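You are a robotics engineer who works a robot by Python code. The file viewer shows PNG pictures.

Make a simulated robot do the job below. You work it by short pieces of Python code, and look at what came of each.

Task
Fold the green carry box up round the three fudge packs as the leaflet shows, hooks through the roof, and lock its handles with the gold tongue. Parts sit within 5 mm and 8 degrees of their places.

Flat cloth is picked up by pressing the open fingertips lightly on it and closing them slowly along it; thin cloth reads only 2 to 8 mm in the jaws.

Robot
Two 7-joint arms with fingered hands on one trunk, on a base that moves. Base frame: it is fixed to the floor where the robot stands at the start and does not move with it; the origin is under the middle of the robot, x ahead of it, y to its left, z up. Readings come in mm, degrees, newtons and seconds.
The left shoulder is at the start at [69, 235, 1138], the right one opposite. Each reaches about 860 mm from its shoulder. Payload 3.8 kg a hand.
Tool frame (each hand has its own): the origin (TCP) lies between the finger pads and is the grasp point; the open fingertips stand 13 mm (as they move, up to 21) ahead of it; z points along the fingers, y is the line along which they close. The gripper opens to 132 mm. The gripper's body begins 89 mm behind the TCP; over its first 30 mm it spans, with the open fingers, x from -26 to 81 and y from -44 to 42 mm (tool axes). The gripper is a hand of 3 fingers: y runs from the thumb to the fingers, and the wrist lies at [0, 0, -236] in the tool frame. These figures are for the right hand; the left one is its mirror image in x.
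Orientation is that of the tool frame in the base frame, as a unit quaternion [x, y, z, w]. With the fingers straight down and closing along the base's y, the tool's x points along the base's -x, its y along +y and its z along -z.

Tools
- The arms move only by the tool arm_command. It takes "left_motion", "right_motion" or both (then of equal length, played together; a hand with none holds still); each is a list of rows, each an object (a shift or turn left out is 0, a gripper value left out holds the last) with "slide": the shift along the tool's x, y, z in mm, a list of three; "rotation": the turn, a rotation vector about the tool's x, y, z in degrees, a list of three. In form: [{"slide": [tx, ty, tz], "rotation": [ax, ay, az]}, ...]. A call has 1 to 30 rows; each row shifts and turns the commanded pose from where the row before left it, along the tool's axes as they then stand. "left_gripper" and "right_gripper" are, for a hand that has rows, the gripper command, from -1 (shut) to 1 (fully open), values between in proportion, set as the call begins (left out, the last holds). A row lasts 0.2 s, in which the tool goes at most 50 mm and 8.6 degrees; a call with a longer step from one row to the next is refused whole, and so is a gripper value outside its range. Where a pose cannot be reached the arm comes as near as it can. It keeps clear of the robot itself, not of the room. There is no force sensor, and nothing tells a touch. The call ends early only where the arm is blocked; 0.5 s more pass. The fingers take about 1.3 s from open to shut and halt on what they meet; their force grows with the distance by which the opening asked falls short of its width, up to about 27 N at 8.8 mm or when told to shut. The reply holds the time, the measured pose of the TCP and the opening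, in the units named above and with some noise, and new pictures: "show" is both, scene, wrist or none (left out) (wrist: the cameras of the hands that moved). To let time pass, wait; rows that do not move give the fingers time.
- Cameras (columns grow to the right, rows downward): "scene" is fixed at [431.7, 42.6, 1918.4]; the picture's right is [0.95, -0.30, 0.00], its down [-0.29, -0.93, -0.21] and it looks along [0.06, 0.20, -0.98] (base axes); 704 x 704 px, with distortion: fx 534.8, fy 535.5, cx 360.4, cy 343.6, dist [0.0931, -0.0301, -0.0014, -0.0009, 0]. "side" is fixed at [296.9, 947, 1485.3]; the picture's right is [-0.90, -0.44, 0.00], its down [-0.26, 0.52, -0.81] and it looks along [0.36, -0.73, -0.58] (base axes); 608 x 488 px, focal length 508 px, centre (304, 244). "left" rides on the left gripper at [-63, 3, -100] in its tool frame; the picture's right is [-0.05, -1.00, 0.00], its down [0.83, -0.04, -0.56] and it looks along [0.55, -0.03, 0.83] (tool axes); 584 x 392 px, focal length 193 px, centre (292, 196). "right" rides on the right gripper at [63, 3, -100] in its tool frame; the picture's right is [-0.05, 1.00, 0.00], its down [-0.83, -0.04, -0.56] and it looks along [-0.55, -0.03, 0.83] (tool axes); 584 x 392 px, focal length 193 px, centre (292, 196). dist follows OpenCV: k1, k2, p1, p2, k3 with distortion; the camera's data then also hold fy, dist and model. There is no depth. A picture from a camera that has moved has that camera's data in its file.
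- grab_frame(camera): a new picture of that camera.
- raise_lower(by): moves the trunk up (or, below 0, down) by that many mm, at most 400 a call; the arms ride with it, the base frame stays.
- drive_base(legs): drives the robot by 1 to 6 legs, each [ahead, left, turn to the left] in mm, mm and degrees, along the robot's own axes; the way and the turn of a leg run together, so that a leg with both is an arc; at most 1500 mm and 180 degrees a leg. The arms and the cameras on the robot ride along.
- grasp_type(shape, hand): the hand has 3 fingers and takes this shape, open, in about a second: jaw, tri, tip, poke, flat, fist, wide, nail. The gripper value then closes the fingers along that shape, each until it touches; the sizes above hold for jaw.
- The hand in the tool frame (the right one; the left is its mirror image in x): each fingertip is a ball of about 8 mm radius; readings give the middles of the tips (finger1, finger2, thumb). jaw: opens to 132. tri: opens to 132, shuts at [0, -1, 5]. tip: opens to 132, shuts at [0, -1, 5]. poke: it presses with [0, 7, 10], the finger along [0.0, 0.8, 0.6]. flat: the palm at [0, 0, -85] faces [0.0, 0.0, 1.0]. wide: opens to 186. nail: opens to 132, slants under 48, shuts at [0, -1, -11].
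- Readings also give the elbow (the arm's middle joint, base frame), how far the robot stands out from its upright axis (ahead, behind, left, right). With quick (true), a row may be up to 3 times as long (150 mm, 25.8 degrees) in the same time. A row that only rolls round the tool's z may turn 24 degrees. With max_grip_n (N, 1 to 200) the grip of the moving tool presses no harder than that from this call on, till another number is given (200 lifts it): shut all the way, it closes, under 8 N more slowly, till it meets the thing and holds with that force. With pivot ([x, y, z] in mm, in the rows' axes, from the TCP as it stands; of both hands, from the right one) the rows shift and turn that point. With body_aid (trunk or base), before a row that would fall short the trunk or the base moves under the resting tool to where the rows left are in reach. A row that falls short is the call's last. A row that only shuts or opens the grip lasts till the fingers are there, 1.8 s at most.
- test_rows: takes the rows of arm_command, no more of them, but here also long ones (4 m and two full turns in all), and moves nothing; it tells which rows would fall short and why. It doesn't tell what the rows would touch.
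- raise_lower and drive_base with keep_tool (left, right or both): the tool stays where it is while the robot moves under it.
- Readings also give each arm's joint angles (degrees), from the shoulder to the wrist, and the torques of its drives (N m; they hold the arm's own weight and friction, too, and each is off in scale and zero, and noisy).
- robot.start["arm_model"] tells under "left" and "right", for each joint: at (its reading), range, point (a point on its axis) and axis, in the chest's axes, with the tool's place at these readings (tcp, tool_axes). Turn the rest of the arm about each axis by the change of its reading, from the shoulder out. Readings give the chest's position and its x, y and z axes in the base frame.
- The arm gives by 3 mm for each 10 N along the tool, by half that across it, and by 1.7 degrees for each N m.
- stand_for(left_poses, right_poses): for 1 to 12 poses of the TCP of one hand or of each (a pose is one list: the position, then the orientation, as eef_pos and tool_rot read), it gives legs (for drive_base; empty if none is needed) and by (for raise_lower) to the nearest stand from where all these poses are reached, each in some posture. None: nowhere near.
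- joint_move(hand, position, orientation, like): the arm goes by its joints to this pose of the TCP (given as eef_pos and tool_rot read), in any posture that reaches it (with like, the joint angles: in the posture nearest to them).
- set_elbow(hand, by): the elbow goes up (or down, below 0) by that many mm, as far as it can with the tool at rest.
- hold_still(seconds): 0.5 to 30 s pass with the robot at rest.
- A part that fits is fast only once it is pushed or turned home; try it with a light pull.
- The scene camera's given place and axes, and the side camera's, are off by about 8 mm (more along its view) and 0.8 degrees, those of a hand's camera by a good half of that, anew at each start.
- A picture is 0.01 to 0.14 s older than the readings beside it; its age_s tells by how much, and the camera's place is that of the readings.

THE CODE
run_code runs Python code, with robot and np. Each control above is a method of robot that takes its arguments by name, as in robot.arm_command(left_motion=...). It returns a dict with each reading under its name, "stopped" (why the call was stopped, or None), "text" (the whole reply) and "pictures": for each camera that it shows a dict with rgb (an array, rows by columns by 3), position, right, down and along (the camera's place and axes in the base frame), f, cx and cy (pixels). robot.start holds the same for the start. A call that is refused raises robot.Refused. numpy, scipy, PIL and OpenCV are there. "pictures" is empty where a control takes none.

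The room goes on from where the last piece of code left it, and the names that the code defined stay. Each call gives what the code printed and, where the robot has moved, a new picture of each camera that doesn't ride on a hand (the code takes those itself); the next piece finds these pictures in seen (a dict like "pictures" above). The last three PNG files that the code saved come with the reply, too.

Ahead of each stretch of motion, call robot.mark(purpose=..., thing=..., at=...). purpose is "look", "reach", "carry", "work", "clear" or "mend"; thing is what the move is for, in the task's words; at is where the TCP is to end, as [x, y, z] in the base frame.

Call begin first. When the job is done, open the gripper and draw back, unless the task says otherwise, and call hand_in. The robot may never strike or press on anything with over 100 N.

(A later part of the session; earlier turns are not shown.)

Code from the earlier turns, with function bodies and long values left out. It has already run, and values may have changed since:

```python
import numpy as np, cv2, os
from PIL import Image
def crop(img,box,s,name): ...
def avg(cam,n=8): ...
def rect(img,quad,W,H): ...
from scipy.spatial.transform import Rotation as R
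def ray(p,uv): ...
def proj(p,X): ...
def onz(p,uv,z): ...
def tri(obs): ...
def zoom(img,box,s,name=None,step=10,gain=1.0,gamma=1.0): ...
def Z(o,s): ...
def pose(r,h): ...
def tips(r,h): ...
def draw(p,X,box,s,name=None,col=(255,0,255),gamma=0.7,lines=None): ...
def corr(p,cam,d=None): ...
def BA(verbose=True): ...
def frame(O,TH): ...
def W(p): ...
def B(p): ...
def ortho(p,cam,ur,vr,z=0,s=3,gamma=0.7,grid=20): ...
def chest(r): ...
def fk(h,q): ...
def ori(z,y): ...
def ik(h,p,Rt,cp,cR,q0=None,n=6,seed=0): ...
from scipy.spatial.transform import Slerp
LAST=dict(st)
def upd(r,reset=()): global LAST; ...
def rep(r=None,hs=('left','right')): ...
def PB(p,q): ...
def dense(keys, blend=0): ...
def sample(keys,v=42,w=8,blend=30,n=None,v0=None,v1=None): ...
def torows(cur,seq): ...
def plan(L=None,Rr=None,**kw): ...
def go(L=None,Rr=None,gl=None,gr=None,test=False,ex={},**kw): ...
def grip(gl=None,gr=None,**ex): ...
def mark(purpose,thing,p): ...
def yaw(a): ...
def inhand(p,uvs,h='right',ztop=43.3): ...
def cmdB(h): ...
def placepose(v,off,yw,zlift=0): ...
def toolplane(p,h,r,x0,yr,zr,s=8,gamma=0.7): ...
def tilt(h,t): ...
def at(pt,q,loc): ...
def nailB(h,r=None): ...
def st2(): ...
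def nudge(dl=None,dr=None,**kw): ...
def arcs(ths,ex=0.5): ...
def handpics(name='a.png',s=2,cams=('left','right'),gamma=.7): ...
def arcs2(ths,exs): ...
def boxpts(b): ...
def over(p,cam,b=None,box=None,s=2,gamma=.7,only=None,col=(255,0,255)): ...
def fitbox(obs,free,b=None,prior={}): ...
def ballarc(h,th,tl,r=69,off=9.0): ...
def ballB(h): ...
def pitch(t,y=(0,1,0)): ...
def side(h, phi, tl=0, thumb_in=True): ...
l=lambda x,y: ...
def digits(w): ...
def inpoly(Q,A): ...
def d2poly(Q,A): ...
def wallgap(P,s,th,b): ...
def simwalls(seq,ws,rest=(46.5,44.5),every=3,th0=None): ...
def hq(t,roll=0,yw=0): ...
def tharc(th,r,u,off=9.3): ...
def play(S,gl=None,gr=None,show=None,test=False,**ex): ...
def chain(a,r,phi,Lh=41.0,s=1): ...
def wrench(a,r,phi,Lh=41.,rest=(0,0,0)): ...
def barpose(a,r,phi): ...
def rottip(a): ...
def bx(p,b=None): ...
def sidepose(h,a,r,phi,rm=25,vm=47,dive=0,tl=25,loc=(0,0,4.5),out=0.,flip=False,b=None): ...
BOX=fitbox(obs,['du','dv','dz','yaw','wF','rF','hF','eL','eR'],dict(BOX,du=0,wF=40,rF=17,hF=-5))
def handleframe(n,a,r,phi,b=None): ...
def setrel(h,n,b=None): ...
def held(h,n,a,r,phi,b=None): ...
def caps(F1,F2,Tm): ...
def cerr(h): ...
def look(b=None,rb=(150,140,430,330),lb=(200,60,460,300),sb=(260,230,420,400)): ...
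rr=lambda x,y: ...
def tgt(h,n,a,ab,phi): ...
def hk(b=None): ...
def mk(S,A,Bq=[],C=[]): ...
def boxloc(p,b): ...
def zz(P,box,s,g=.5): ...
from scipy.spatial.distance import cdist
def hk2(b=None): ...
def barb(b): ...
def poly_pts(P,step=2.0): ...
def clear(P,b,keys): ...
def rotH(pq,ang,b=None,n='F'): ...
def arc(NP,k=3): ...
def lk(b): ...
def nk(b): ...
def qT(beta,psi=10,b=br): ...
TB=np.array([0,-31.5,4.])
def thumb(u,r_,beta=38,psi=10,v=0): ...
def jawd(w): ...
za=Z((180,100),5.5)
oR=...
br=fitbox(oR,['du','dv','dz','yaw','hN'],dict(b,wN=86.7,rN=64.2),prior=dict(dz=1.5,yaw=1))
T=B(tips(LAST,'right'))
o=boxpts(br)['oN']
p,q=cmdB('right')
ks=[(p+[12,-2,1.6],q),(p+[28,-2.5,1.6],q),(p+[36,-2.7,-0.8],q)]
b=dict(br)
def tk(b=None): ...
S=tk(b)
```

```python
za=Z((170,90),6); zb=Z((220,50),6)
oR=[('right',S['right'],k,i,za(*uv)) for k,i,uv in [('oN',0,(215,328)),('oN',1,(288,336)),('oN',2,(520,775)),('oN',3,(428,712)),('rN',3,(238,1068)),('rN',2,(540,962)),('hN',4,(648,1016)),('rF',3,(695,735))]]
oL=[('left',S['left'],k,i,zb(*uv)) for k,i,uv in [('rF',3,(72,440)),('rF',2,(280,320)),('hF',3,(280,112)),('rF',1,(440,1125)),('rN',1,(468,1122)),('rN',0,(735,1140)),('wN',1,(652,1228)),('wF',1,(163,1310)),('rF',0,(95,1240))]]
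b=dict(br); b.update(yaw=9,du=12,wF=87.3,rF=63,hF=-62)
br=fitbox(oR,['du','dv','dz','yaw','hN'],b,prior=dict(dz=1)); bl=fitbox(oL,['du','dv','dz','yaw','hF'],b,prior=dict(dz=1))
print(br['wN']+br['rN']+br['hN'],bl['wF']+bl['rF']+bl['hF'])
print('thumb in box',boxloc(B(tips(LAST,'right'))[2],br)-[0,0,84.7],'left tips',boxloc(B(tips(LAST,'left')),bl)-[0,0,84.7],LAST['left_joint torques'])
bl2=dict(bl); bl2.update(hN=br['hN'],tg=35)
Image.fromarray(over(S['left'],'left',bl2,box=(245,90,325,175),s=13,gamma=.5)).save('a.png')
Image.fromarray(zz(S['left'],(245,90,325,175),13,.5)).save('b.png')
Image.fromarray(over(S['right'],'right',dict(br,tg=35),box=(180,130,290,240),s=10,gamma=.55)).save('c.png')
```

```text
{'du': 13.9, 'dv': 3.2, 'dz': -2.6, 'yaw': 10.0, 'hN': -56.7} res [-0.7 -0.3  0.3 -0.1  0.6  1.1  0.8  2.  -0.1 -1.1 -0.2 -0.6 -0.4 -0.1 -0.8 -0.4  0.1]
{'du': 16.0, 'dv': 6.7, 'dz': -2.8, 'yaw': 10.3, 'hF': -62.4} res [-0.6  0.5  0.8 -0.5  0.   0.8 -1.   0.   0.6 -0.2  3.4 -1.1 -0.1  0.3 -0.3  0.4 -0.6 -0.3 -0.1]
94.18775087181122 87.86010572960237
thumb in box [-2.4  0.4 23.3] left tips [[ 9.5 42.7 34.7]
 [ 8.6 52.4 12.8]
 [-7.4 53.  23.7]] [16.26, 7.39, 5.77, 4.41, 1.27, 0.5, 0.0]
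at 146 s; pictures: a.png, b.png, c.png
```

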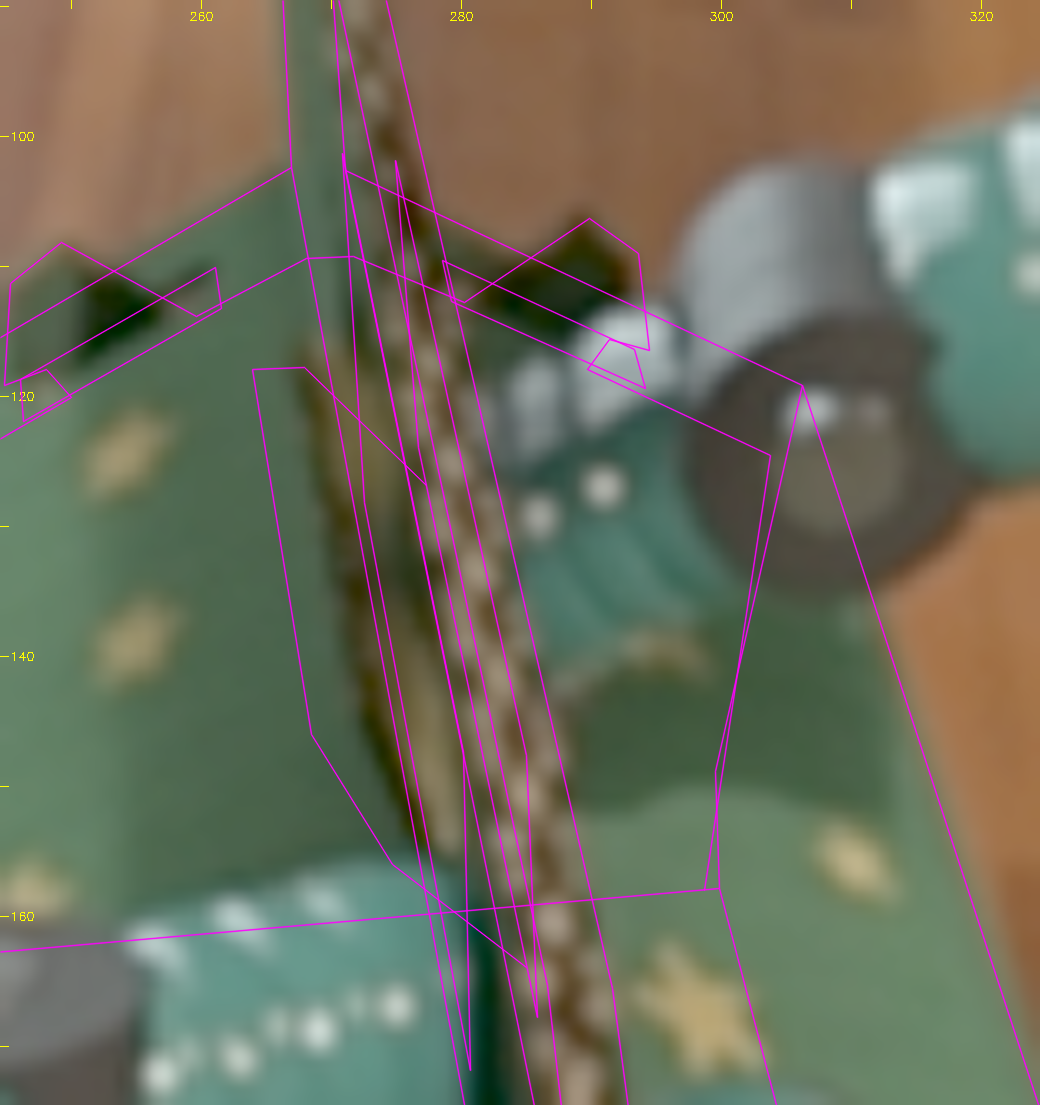

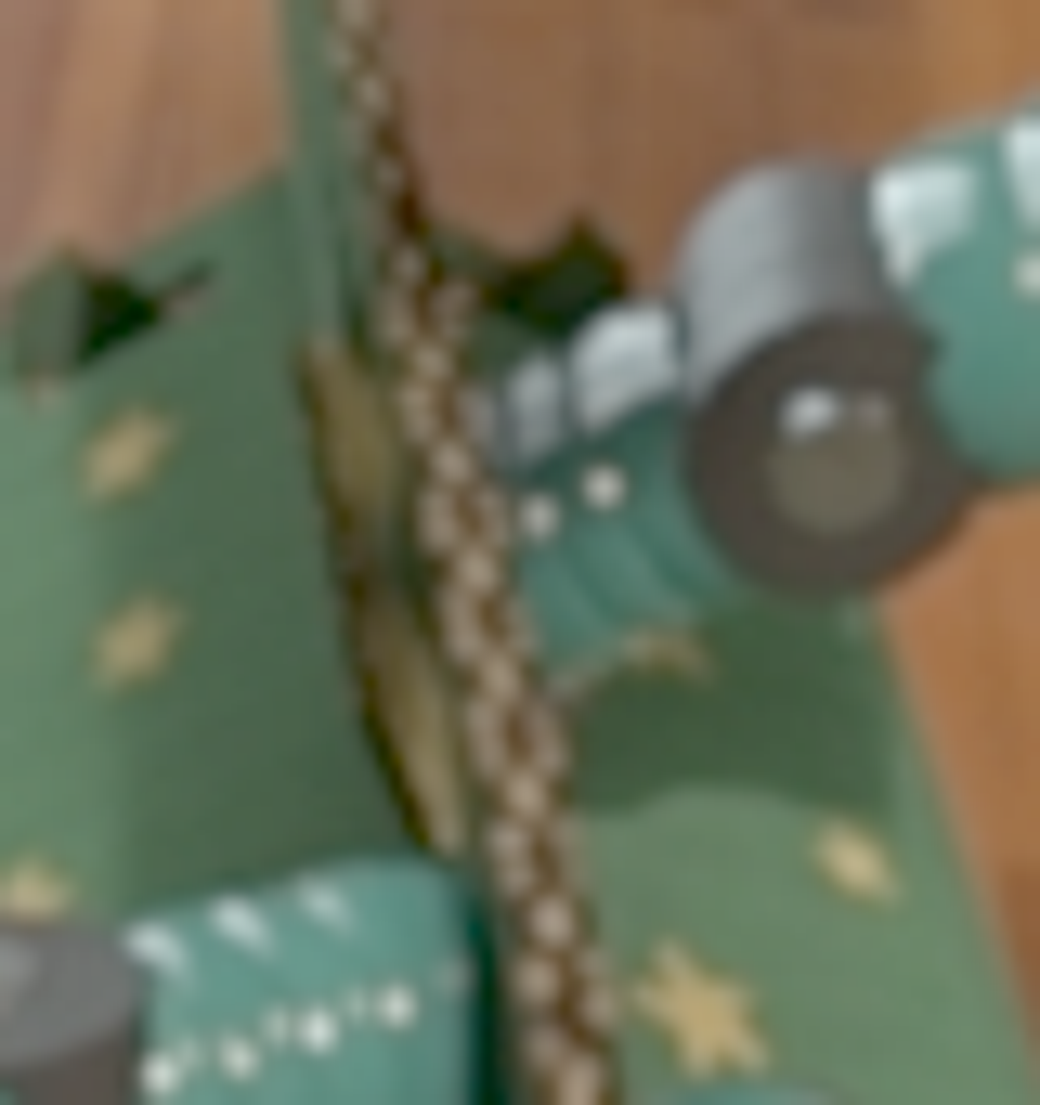

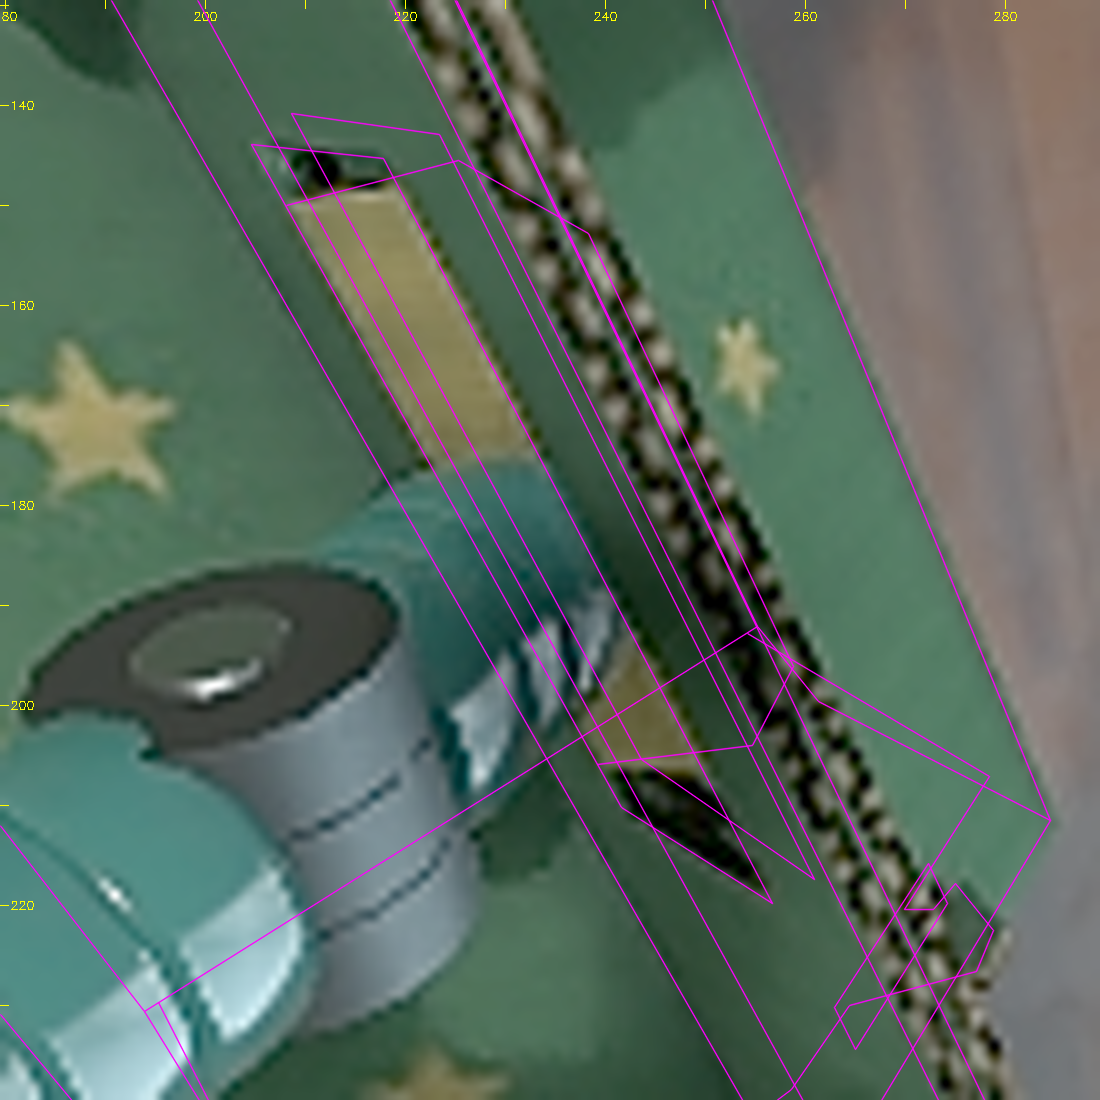

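```python
Rb=R.from_euler('z',br['yaw'],degrees=True)
p,q=cmdB('right')
ks=[(p+Rb.apply([-7,3,1.5]),q),(p+Rb.apply([-6,10,3.2]),q)]
mark('mend','gold tongue, box steadied',ks[-1][0])
r=go(L=[(cmdB('left')[0]+[0,0,-7],cmdB('left')[1])],Rr=ks,n=4,blend=2)
print(LAST['right_fingertips'],boxloc(B(tips(LAST,'right'))[2],br)-[0,0,84.7],LAST['right_joint torques'],LAST['left_joint torques'],LAST['left_fingertips'])
def tk2(br,bl):
    S={c:avg(c,6) for c in ('right','left')}
    Image.fromarray(over(S['right'],'right',br,box=(170,110,310,280),s=7,gamma=.55)).save('a.png')
    Image.fromarray(zz(S['left'],(225,60,345,260),6,.5)).save('b.png')
    return S
S=tk2(dict(br,tg=20),bl)
```

```text
t 147.2 stopped None
left: B[  7.9  57.7 107.3] z[-0.02, -0.91, -0.41] y[1.0, -0.02, -0.02] w 3.1 J [  68.6   50.5  -24.6   81.1  -61.5   74.9 -148.2] err [ 4.  -0.7 10.5] 0.8
right: B[ 31.7   6.6 130.7] z[0.62, 0.12, -0.78] y[0.79, -0.12, 0.61] w 43.3 J [133.1  40.7 -97.2  97.7  75.4 -62.9  97.5] err [ 0.4 -0.2  2.9] 0.4
[[12.1, 32.0, 5.5], [-12.4, 30.3, 5.4], [0.3, -30.7, 5.2]] [-1.7  8.4 26. ] [16.69, 4.5, 7.28, -3.86, -0.52, 0.26, -0.03] [11.36, 6.7, 1.51, 1.81, -0.77, 1.11, -0.03] [[-11.8, 7.4, 4.0], [12.3, 5.8, 5.8], [1.0, -9.2, 3.1]]
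at 147 s; pictures: scene, side, a.png, b.png
```

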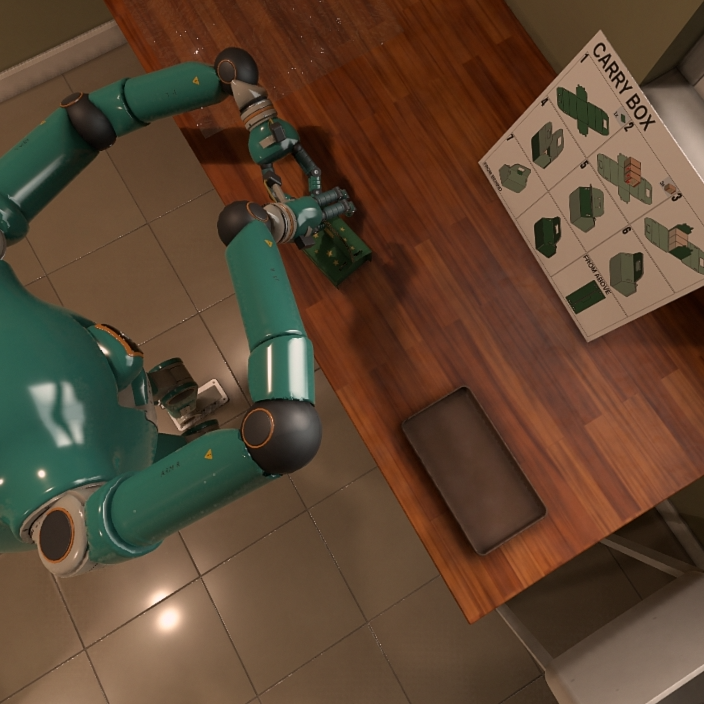

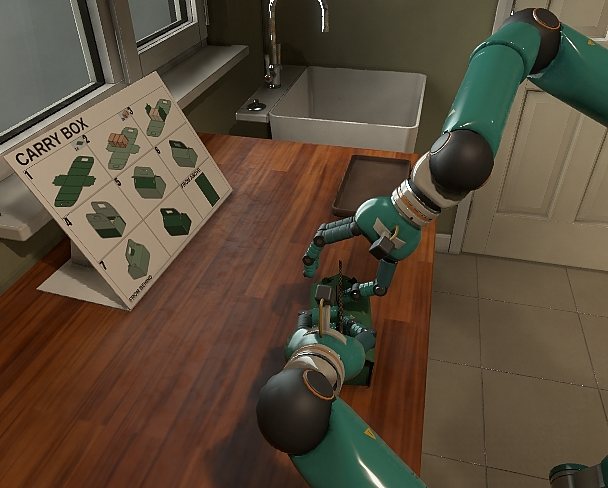

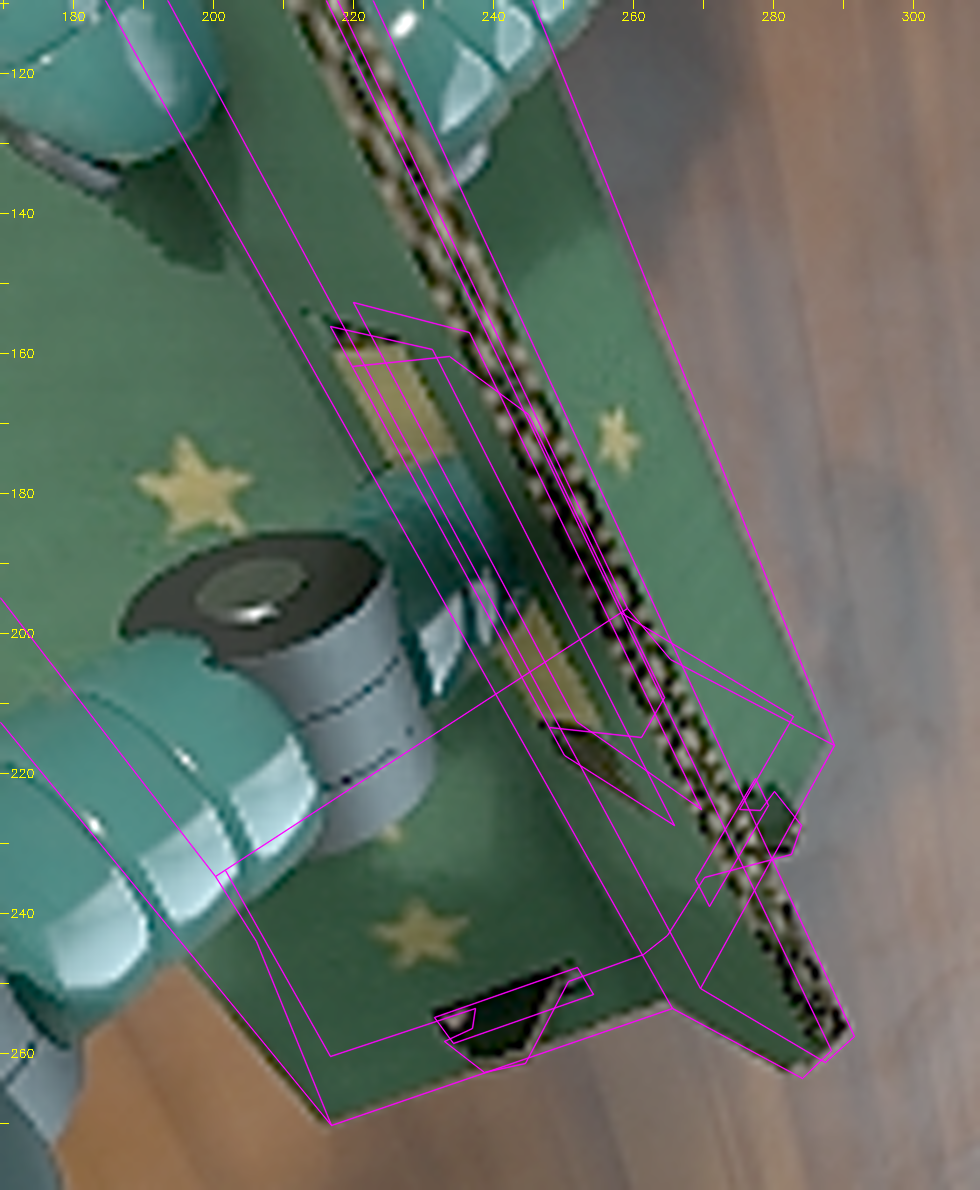

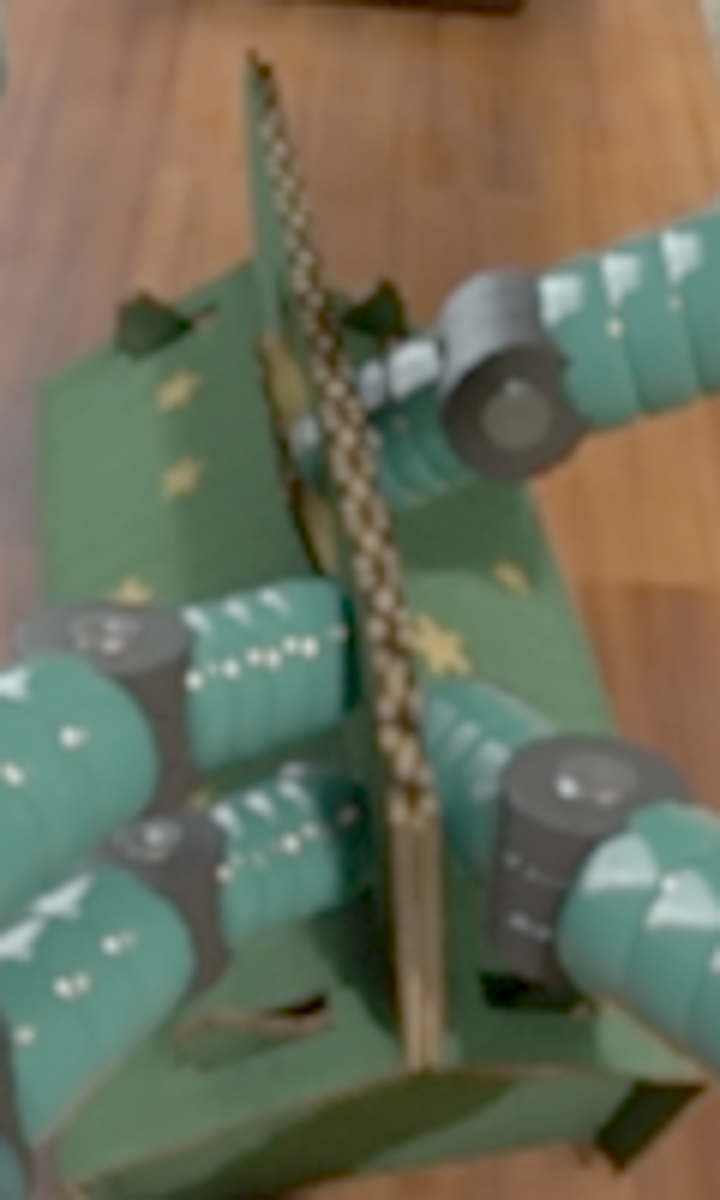

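```python
p,q=cmdB('right'); ball=p+q.apply(TB)
def rel(d,db,dyaw=0): 
    qq=R.from_euler('z',dyaw,degrees=True)*q*R.from_euler('x',-db,degrees=True); return at(ball+Rb.apply(d),qq,TB)
print(rel([0,0,0],10)[1].apply([0,0,1]))
ks=[rel([6,0,0],5),rel([12,0,-1],9),rel([18,0,-2.5],10)]
mark('work','gold tongue through the far handle',ks[-1][0])
r=go(Rr=ks,n=6,blend=2); rep(hs=['left'])
print(LAST['right_fingertips'],boxloc(B(tips(LAST,'right'))[2],br)-[0,0,84.7],LAST['right_joint torques'],LAST['left_joint torques'],LAST['left_fingertips'])
S=tk2(dict(br,tg=85),bl)
```

```text
[ 0.7  0.1 -0.7]
t 148.9 stopped None
right: B[ 38.9  10.9 133. ] z[0.73, 0.1, -0.68] y[0.68, -0.13, 0.72] w 47.7 J [ 134.    39.  -100.2  101.3   63.5  -63.9  108.3] err [-5.9  1.5  4.2] 1.4
t 148.9 stopped None
left: B[  9.7  60.3 105.9] z[-0.01, -0.91, -0.41] y[1.0, -0.0, -0.02] w 3.4 J [  68.7   50.5  -24.5   80.5  -61.7   74.7 -148.3] err [5.8 1.8 9.1] 1.2
[[12.1, 32.0, 5.5], [-12.4, 30.3, 5.4], [-0.2, -33.0, 3.8]] [ 7.3 11.2 24.7] [14.26, 6.07, 4.35, -6.69, -1.86, -0.06, 0.04] [11.12, 4.85, 0.81, 5.92, 0.67, 2.5, -0.01] [[-11.5, 10.5, 3.7], [12.0, 7.3, 4.7], [1.0, -9.2, 3.1]]
at 149 s; pictures: scene, side, a.png, b.png
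```

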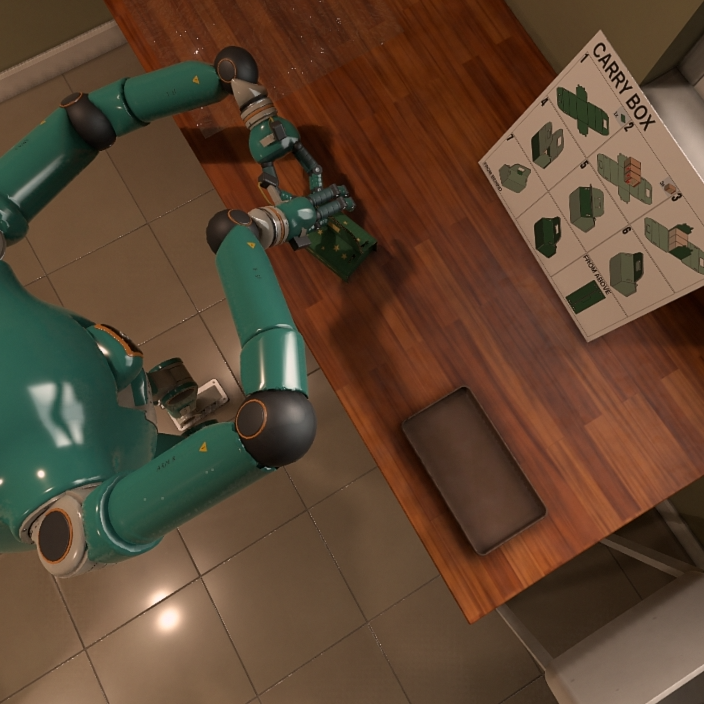

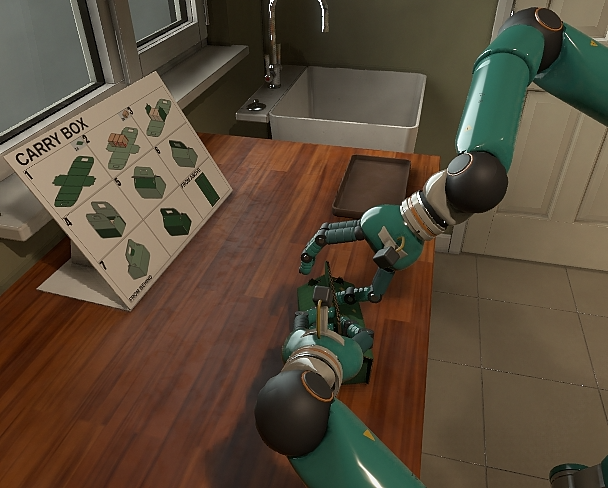

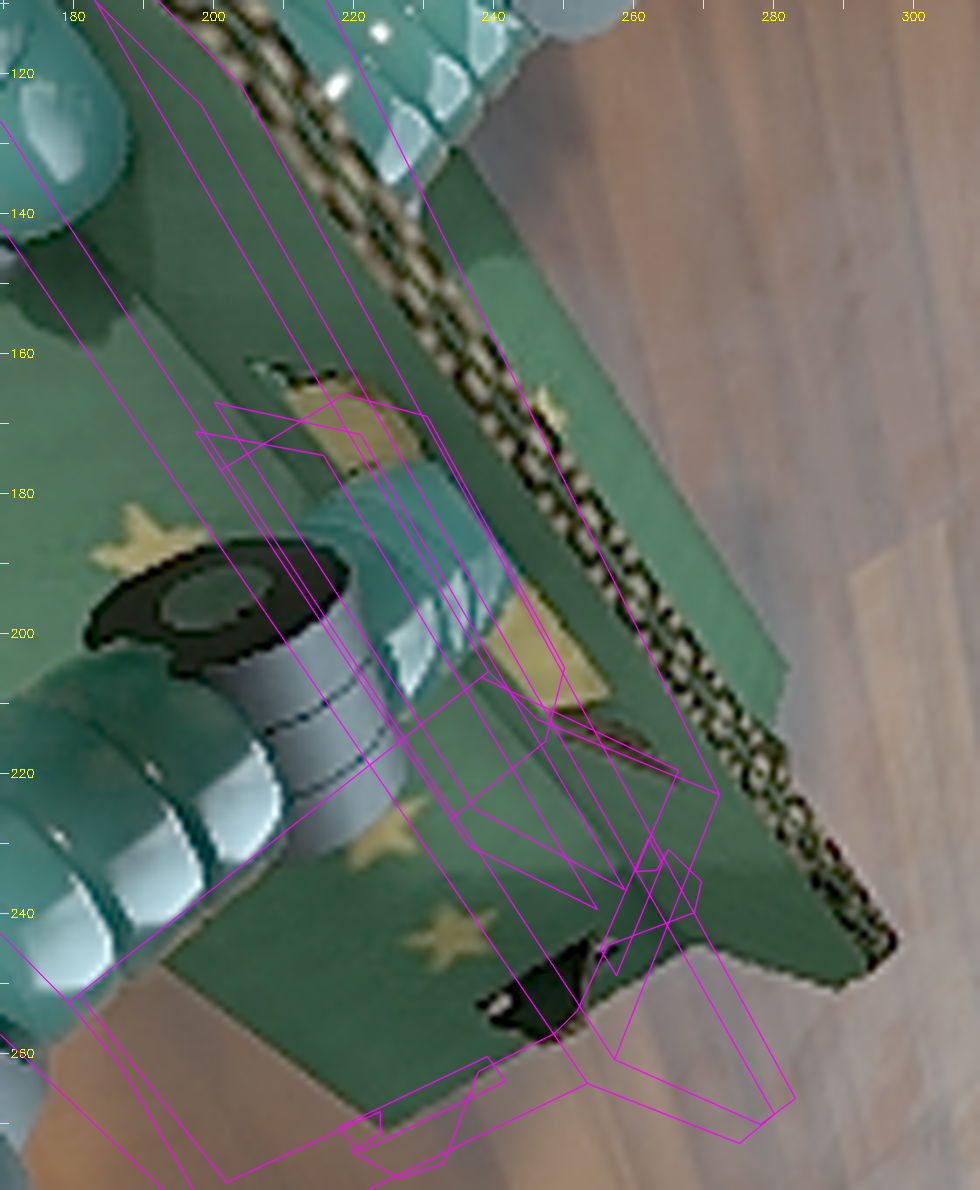

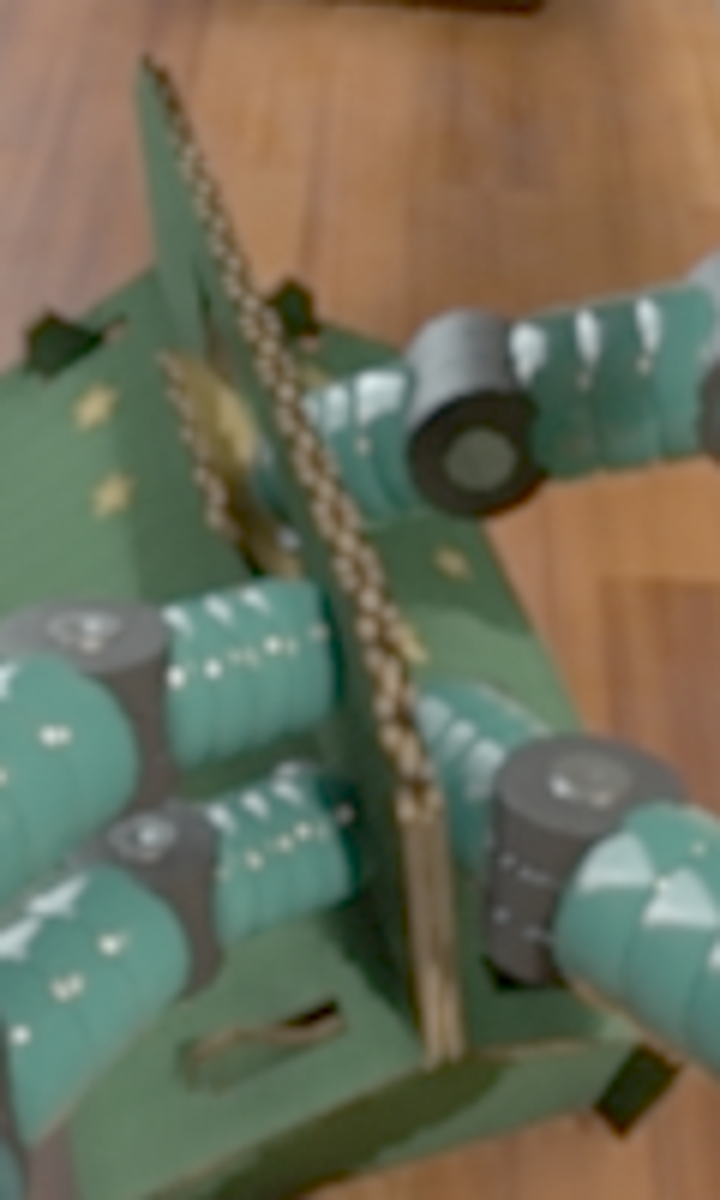

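```python
S={c:avg(c,10) for c in ('right','left','side')}
za=Z((170,110),7); zb=Z((225,60),6)
oR=[('right',S['right'],k,i,za(*uv)) for k,i,uv in [('oN',0,(247,360)),('oN',1,(350,373)),('oN',2,(655,760)),('tg',0,(285,390)),('tg',5,(530,708)),('rN',3,(385,1132)),('rN',2,(697,945)),('hN',4,(838,992)),('rF',3,(790,668))]]
oL=[('left',S['left'],k,i,zb(*uv)) for k,i,uv in [('tg',3,(163,355)),('tg',2,(215,520)),('rF',2,(155,270)),('hF',3,(143,57)),('rF',1,(432,1062)),('rN',1,(458,1060)),('wN',1,(628,1135))]]
b=dict(br); b.update(yaw=19,du=22,wN=87.8,rN=63,hN=-60,wF=88,rF=62.6,hF=-61,tg=35)
br=fitbox(oR,['du','dv','dz','yaw','hN'],b,prior=dict(dz=1)); b['hN']=br['hN']; bl=fitbox(oL,['du','dv','dz','yaw','hF','tg'],b,prior=dict(dz=1))
print(br['wN']+br['rN']+br['hN'],bl['wF']+bl['rF']+bl['hF'])
print('thumb in box',boxloc(B(tips(LAST,'right'))[2],br)-[0,0,84.7], 'hinge',boxloc(boxpts(br)['tg'][0],br)-[0,0,84.7])
Image.fromarray(zz(S['left'],(245,100,325,165),14,.5)).save('a.png')
Image.fromarray(zz(S['right'],(185,145,275,230),12,.5)).save('b.png')
Image.fromarray(zz(S['side'],(310,270,390,330),14,.5)).save('c.png')
```

```text
{'du': 23.4, 'dv': 8.9, 'dz': -2.8, 'yaw': 18.3, 'hN': -59.8} res [-0.5 -0.8  1.9  0.3  3.5  4.1 -1.7  0.   0.7  0.1 -0.2 -1.1 -0.4 -0.5 -0.2  0.4 -1.4 -0.3 -0.2]
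{'du': 26.6, 'dv': 11.8, 'dz': -3.2, 'yaw': 18.8, 'hF': -62.2, 'tg': 34.7} res [-0.4 -0.3  0.3  0.3 -0.1 -0.8  0.   0.1  0.4  0.2 -0.5 -0.4  0.3  0.6 -0.6]
91.03383191232294 88.36679558287867
thumb in box [-2.   7.6 24.9] hinge [-1.1 22.  12.9]
at 149 s; pictures: a.png, b.png, c.png
```

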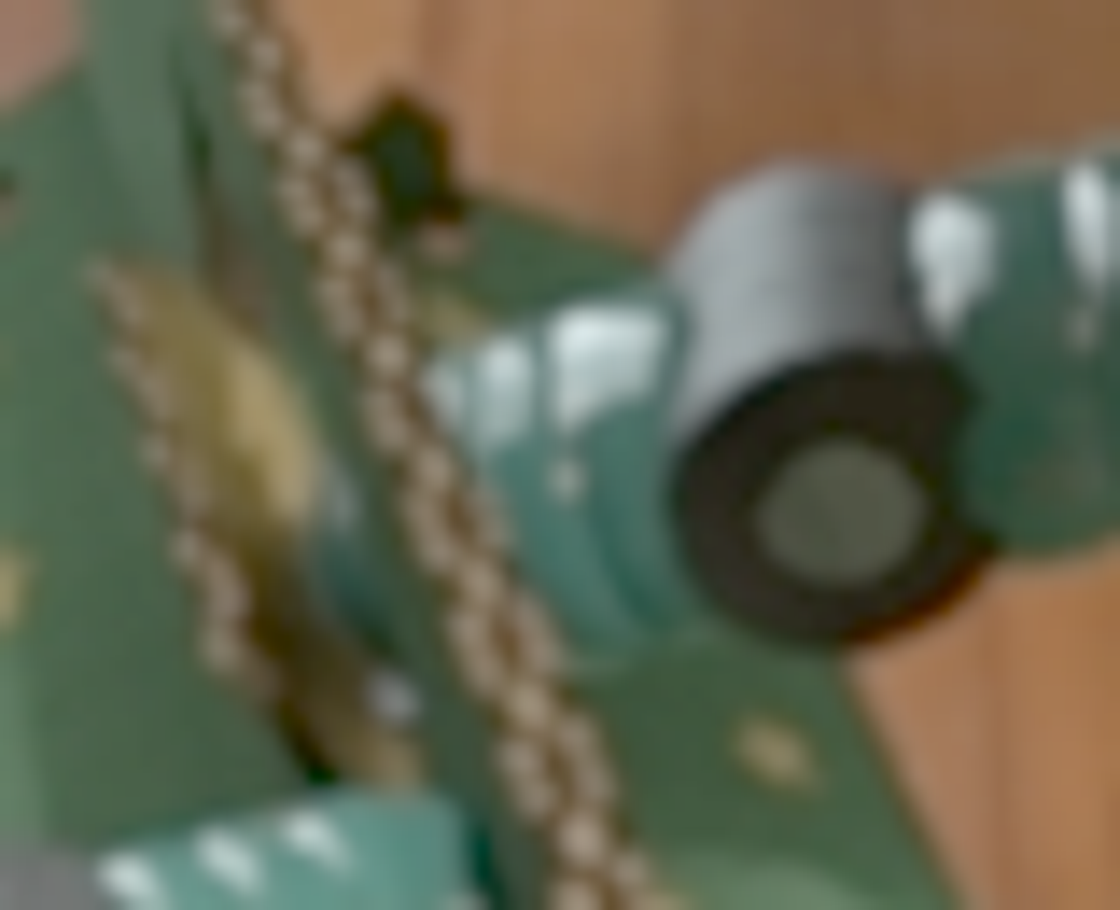

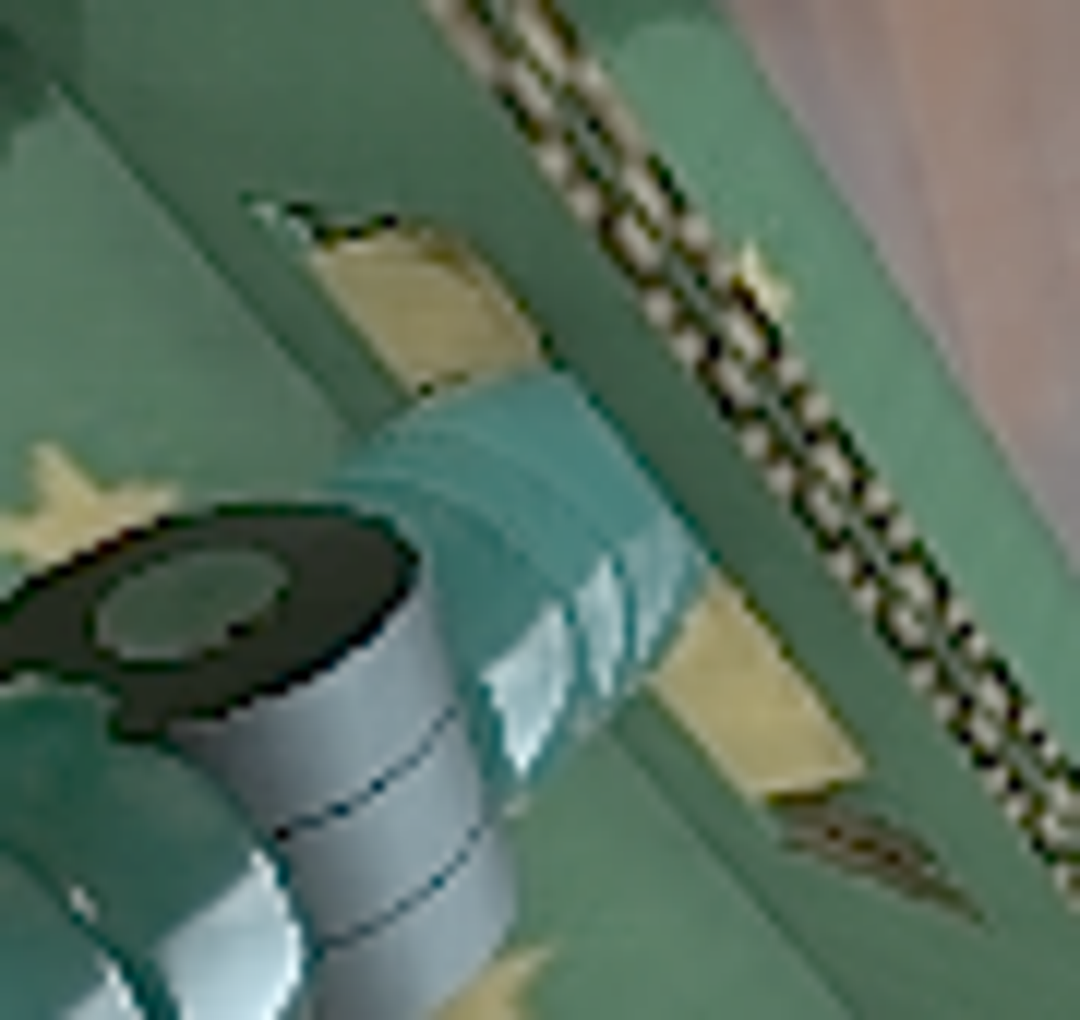

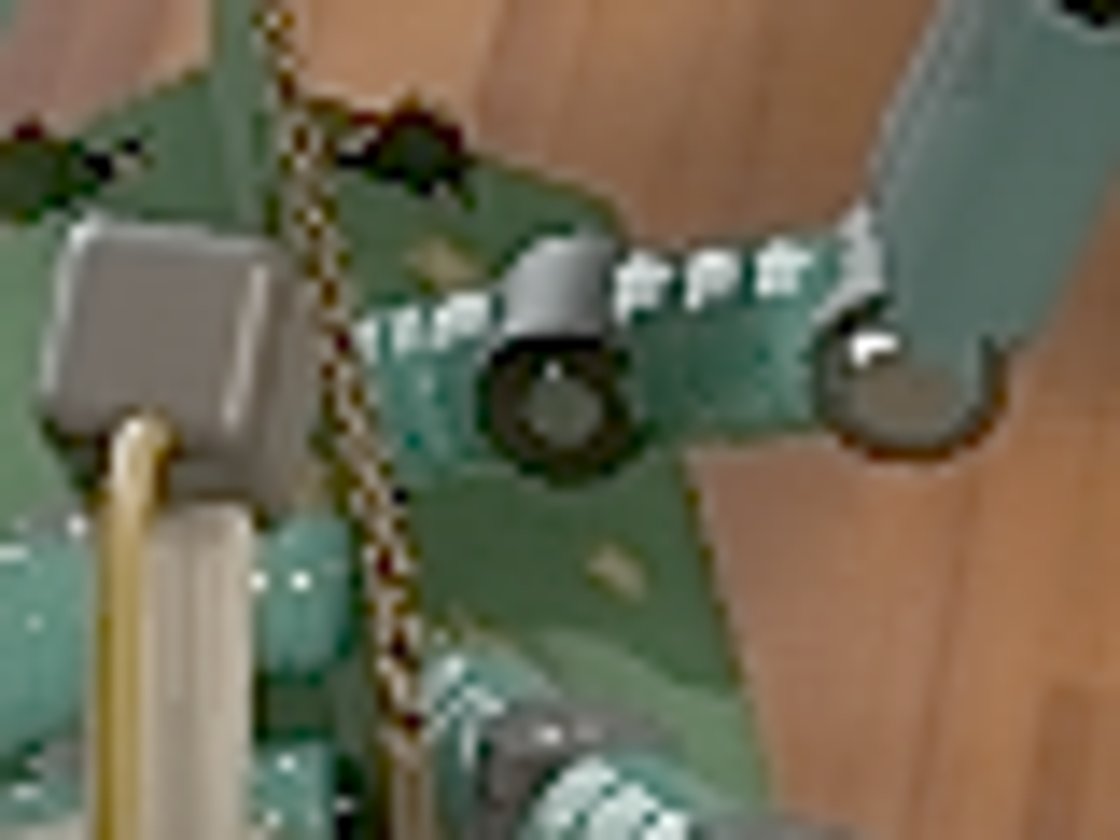

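```python
E0=np.array([0.2,0.2,2.6])
p,q=cmdB('right'); print('cmd ball',boxloc(p+q.apply(TB)+E0,br)-[0,0,84.7])
def th(u,v,r_,beta,psi,yaw):
    be=np.radians(beta); qq=R.from_euler('z',yaw,degrees=True)*R.from_euler('x',psi,degrees=True)*ori([np.sin(be),0,-np.cos(be)],[np.cos(be),0,np.sin(be)])
    return at(bx([u,v,84.7+r_],br)-E0,qq,TB)
k1=th(-0.5,7.5,26.3,65,3,15)
print(np.degrees((q.inv()*k1[1]).magnitude()))
p0=p+q.apply(TB); sl=Slerp([0,1],R.concatenate([q,k1[1]])); p1=k1[0]+k1[1].apply(TB)
ks=[at(p0+(p1-p0)*min(1,t*2),sl(t),TB) for t in (0.25,0.5,0.75,1)]
Sx={'right':[PB(*k) for k in ks],'left':[PB(cmdB('left')[0]+[0,0,-4*t],cmdB('left')[1]) for t in (0.25,0.5,0.75,1)]}
A=B(pose(LAST,'left')[0]+pose(LAST,'left')[1].apply(jawd(3)))
for k in ks+[th(17,7,25,65,3,15)]:
    C=k[0]+E0+k[1].apply(np.vstack([jawd(46),[[63,3,-100],[81,3,-100],[40,0,-100]]]))
    print(cdist(A,C).min().round(1),clear(C[:54],br,['hN','hF']),clear(C[54:72],br,['hN','rN']))
_=play(Sx,test=True)
```

```text
cmd ball [ 5.2  4.2 23.8]
23.05457464096024
36.6 {'hN': 43.2, 'hF': 41.4} {'hN': 18.7, 'rN': 32.3}
35.4 {'hN': 42.6, 'hF': 41.0} {'hN': 21.9, 'rN': 33.4}
35.3 {'hN': 43.3, 'hF': 41.8} {'hN': 22.1, 'rN': 32.1}
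35.2 {'hN': 43.8, 'hF': 42.4} {'hN': 22.0, 'rN': 30.7}
34.5 {'hN': 55.3, 'hF': 53.6} {'hN': 4.5, 'rN': 22.1}
4 rows; every row is in reach
left fingertips at the last pose, as now bent (base frame): [[485.0, 485.0, 1009.0], [480.0, 494.0, 987.0], [465.0, 487.0, 999.0]]
right fingertips at the last pose, as now bent (base frame): [[517.0, 474.0, 1068.0], [528.0, 453.0, 1067.0], [496.0, 453.0, 1010.0]]
at 149 s; pictures: scene, side
```

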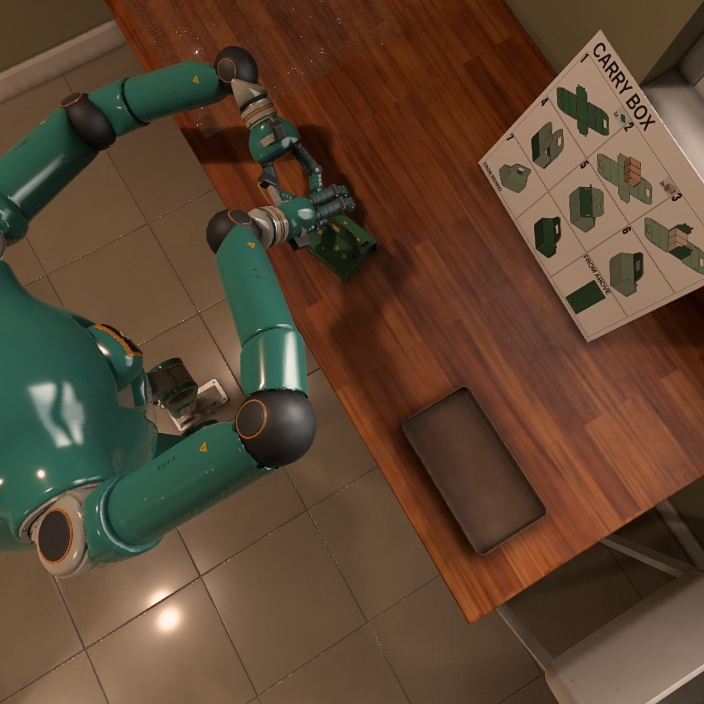

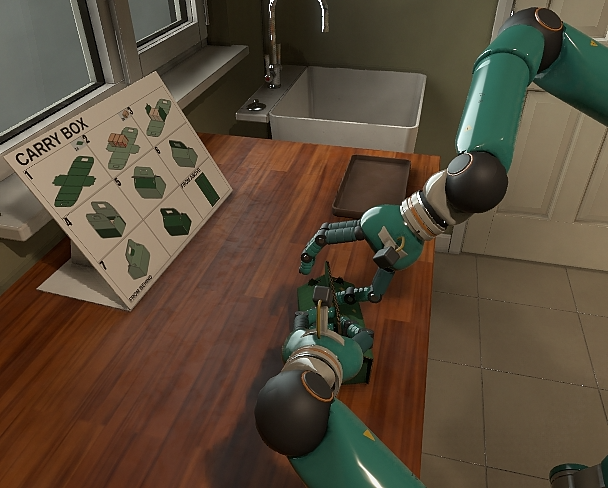

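```python
mark('mend','gold tongue, better leverage',ks[-1][0])
r=play(Sx,max_grip_n=25); rep()
print(LAST['right_fingertips'],boxloc(B(tips(LAST,'right'))[2],br)-[0,0,84.7],LAST['right_joint torques'],LAST['left_joint torques'],LAST['left_fingertips'])
def tk3():
    S={c:avg(c,8) for c in ('right','left')}
    Image.fromarray(over(S['right'],'right',br,box=(170,120,330,280),s=7,gamma=.55)).save('a.png')
    Image.fromarray(zz(S['left'],(225,60,345,260),6,.5)).save('b.png')
    Image.fromarray(zz(S['left'],(240,100,320,165),14,.5)).save('c.png')
    return S
S=tk3()
```

```text
t 150.2 stopped None
left: B[  9.6  60.1 105.4] z[-0.01, -0.91, -0.41] y[1.0, -0.0, -0.01] w 3.4 J [  69.4   51.2  -24.    81.8  -61.7   74.6 -147.6] err [ 5.7  1.7 12.6] 1.3
right: B[ 28.8  15.3 137.9] z[0.87, 0.25, -0.43] y[0.43, 0.07, 0.9] w 44.8 J [ 134.9   41.8 -106.3  115.3   34.7  -65.   116.1] err [-1.4 -1.3  2.1] 0.5
[[12.1, 32.0, 5.5], [-12.4, 30.3, 5.4], [0.5, -30.7, 4.0]] [-2.3  7.  26.6] [16.18, 3.79, 7.22, -4.32, -1.18, -0.67, 0.04] [8.07, 4.5, -0.95, 3.52, -0.58, 2.59, -0.12] [[-11.5, 10.5, 3.7], [12.4, 6.4, 4.0], [-0.1, -8.2, 3.0]]
at 150 s; pictures: scene, side, a.png, b.png, c.png
```

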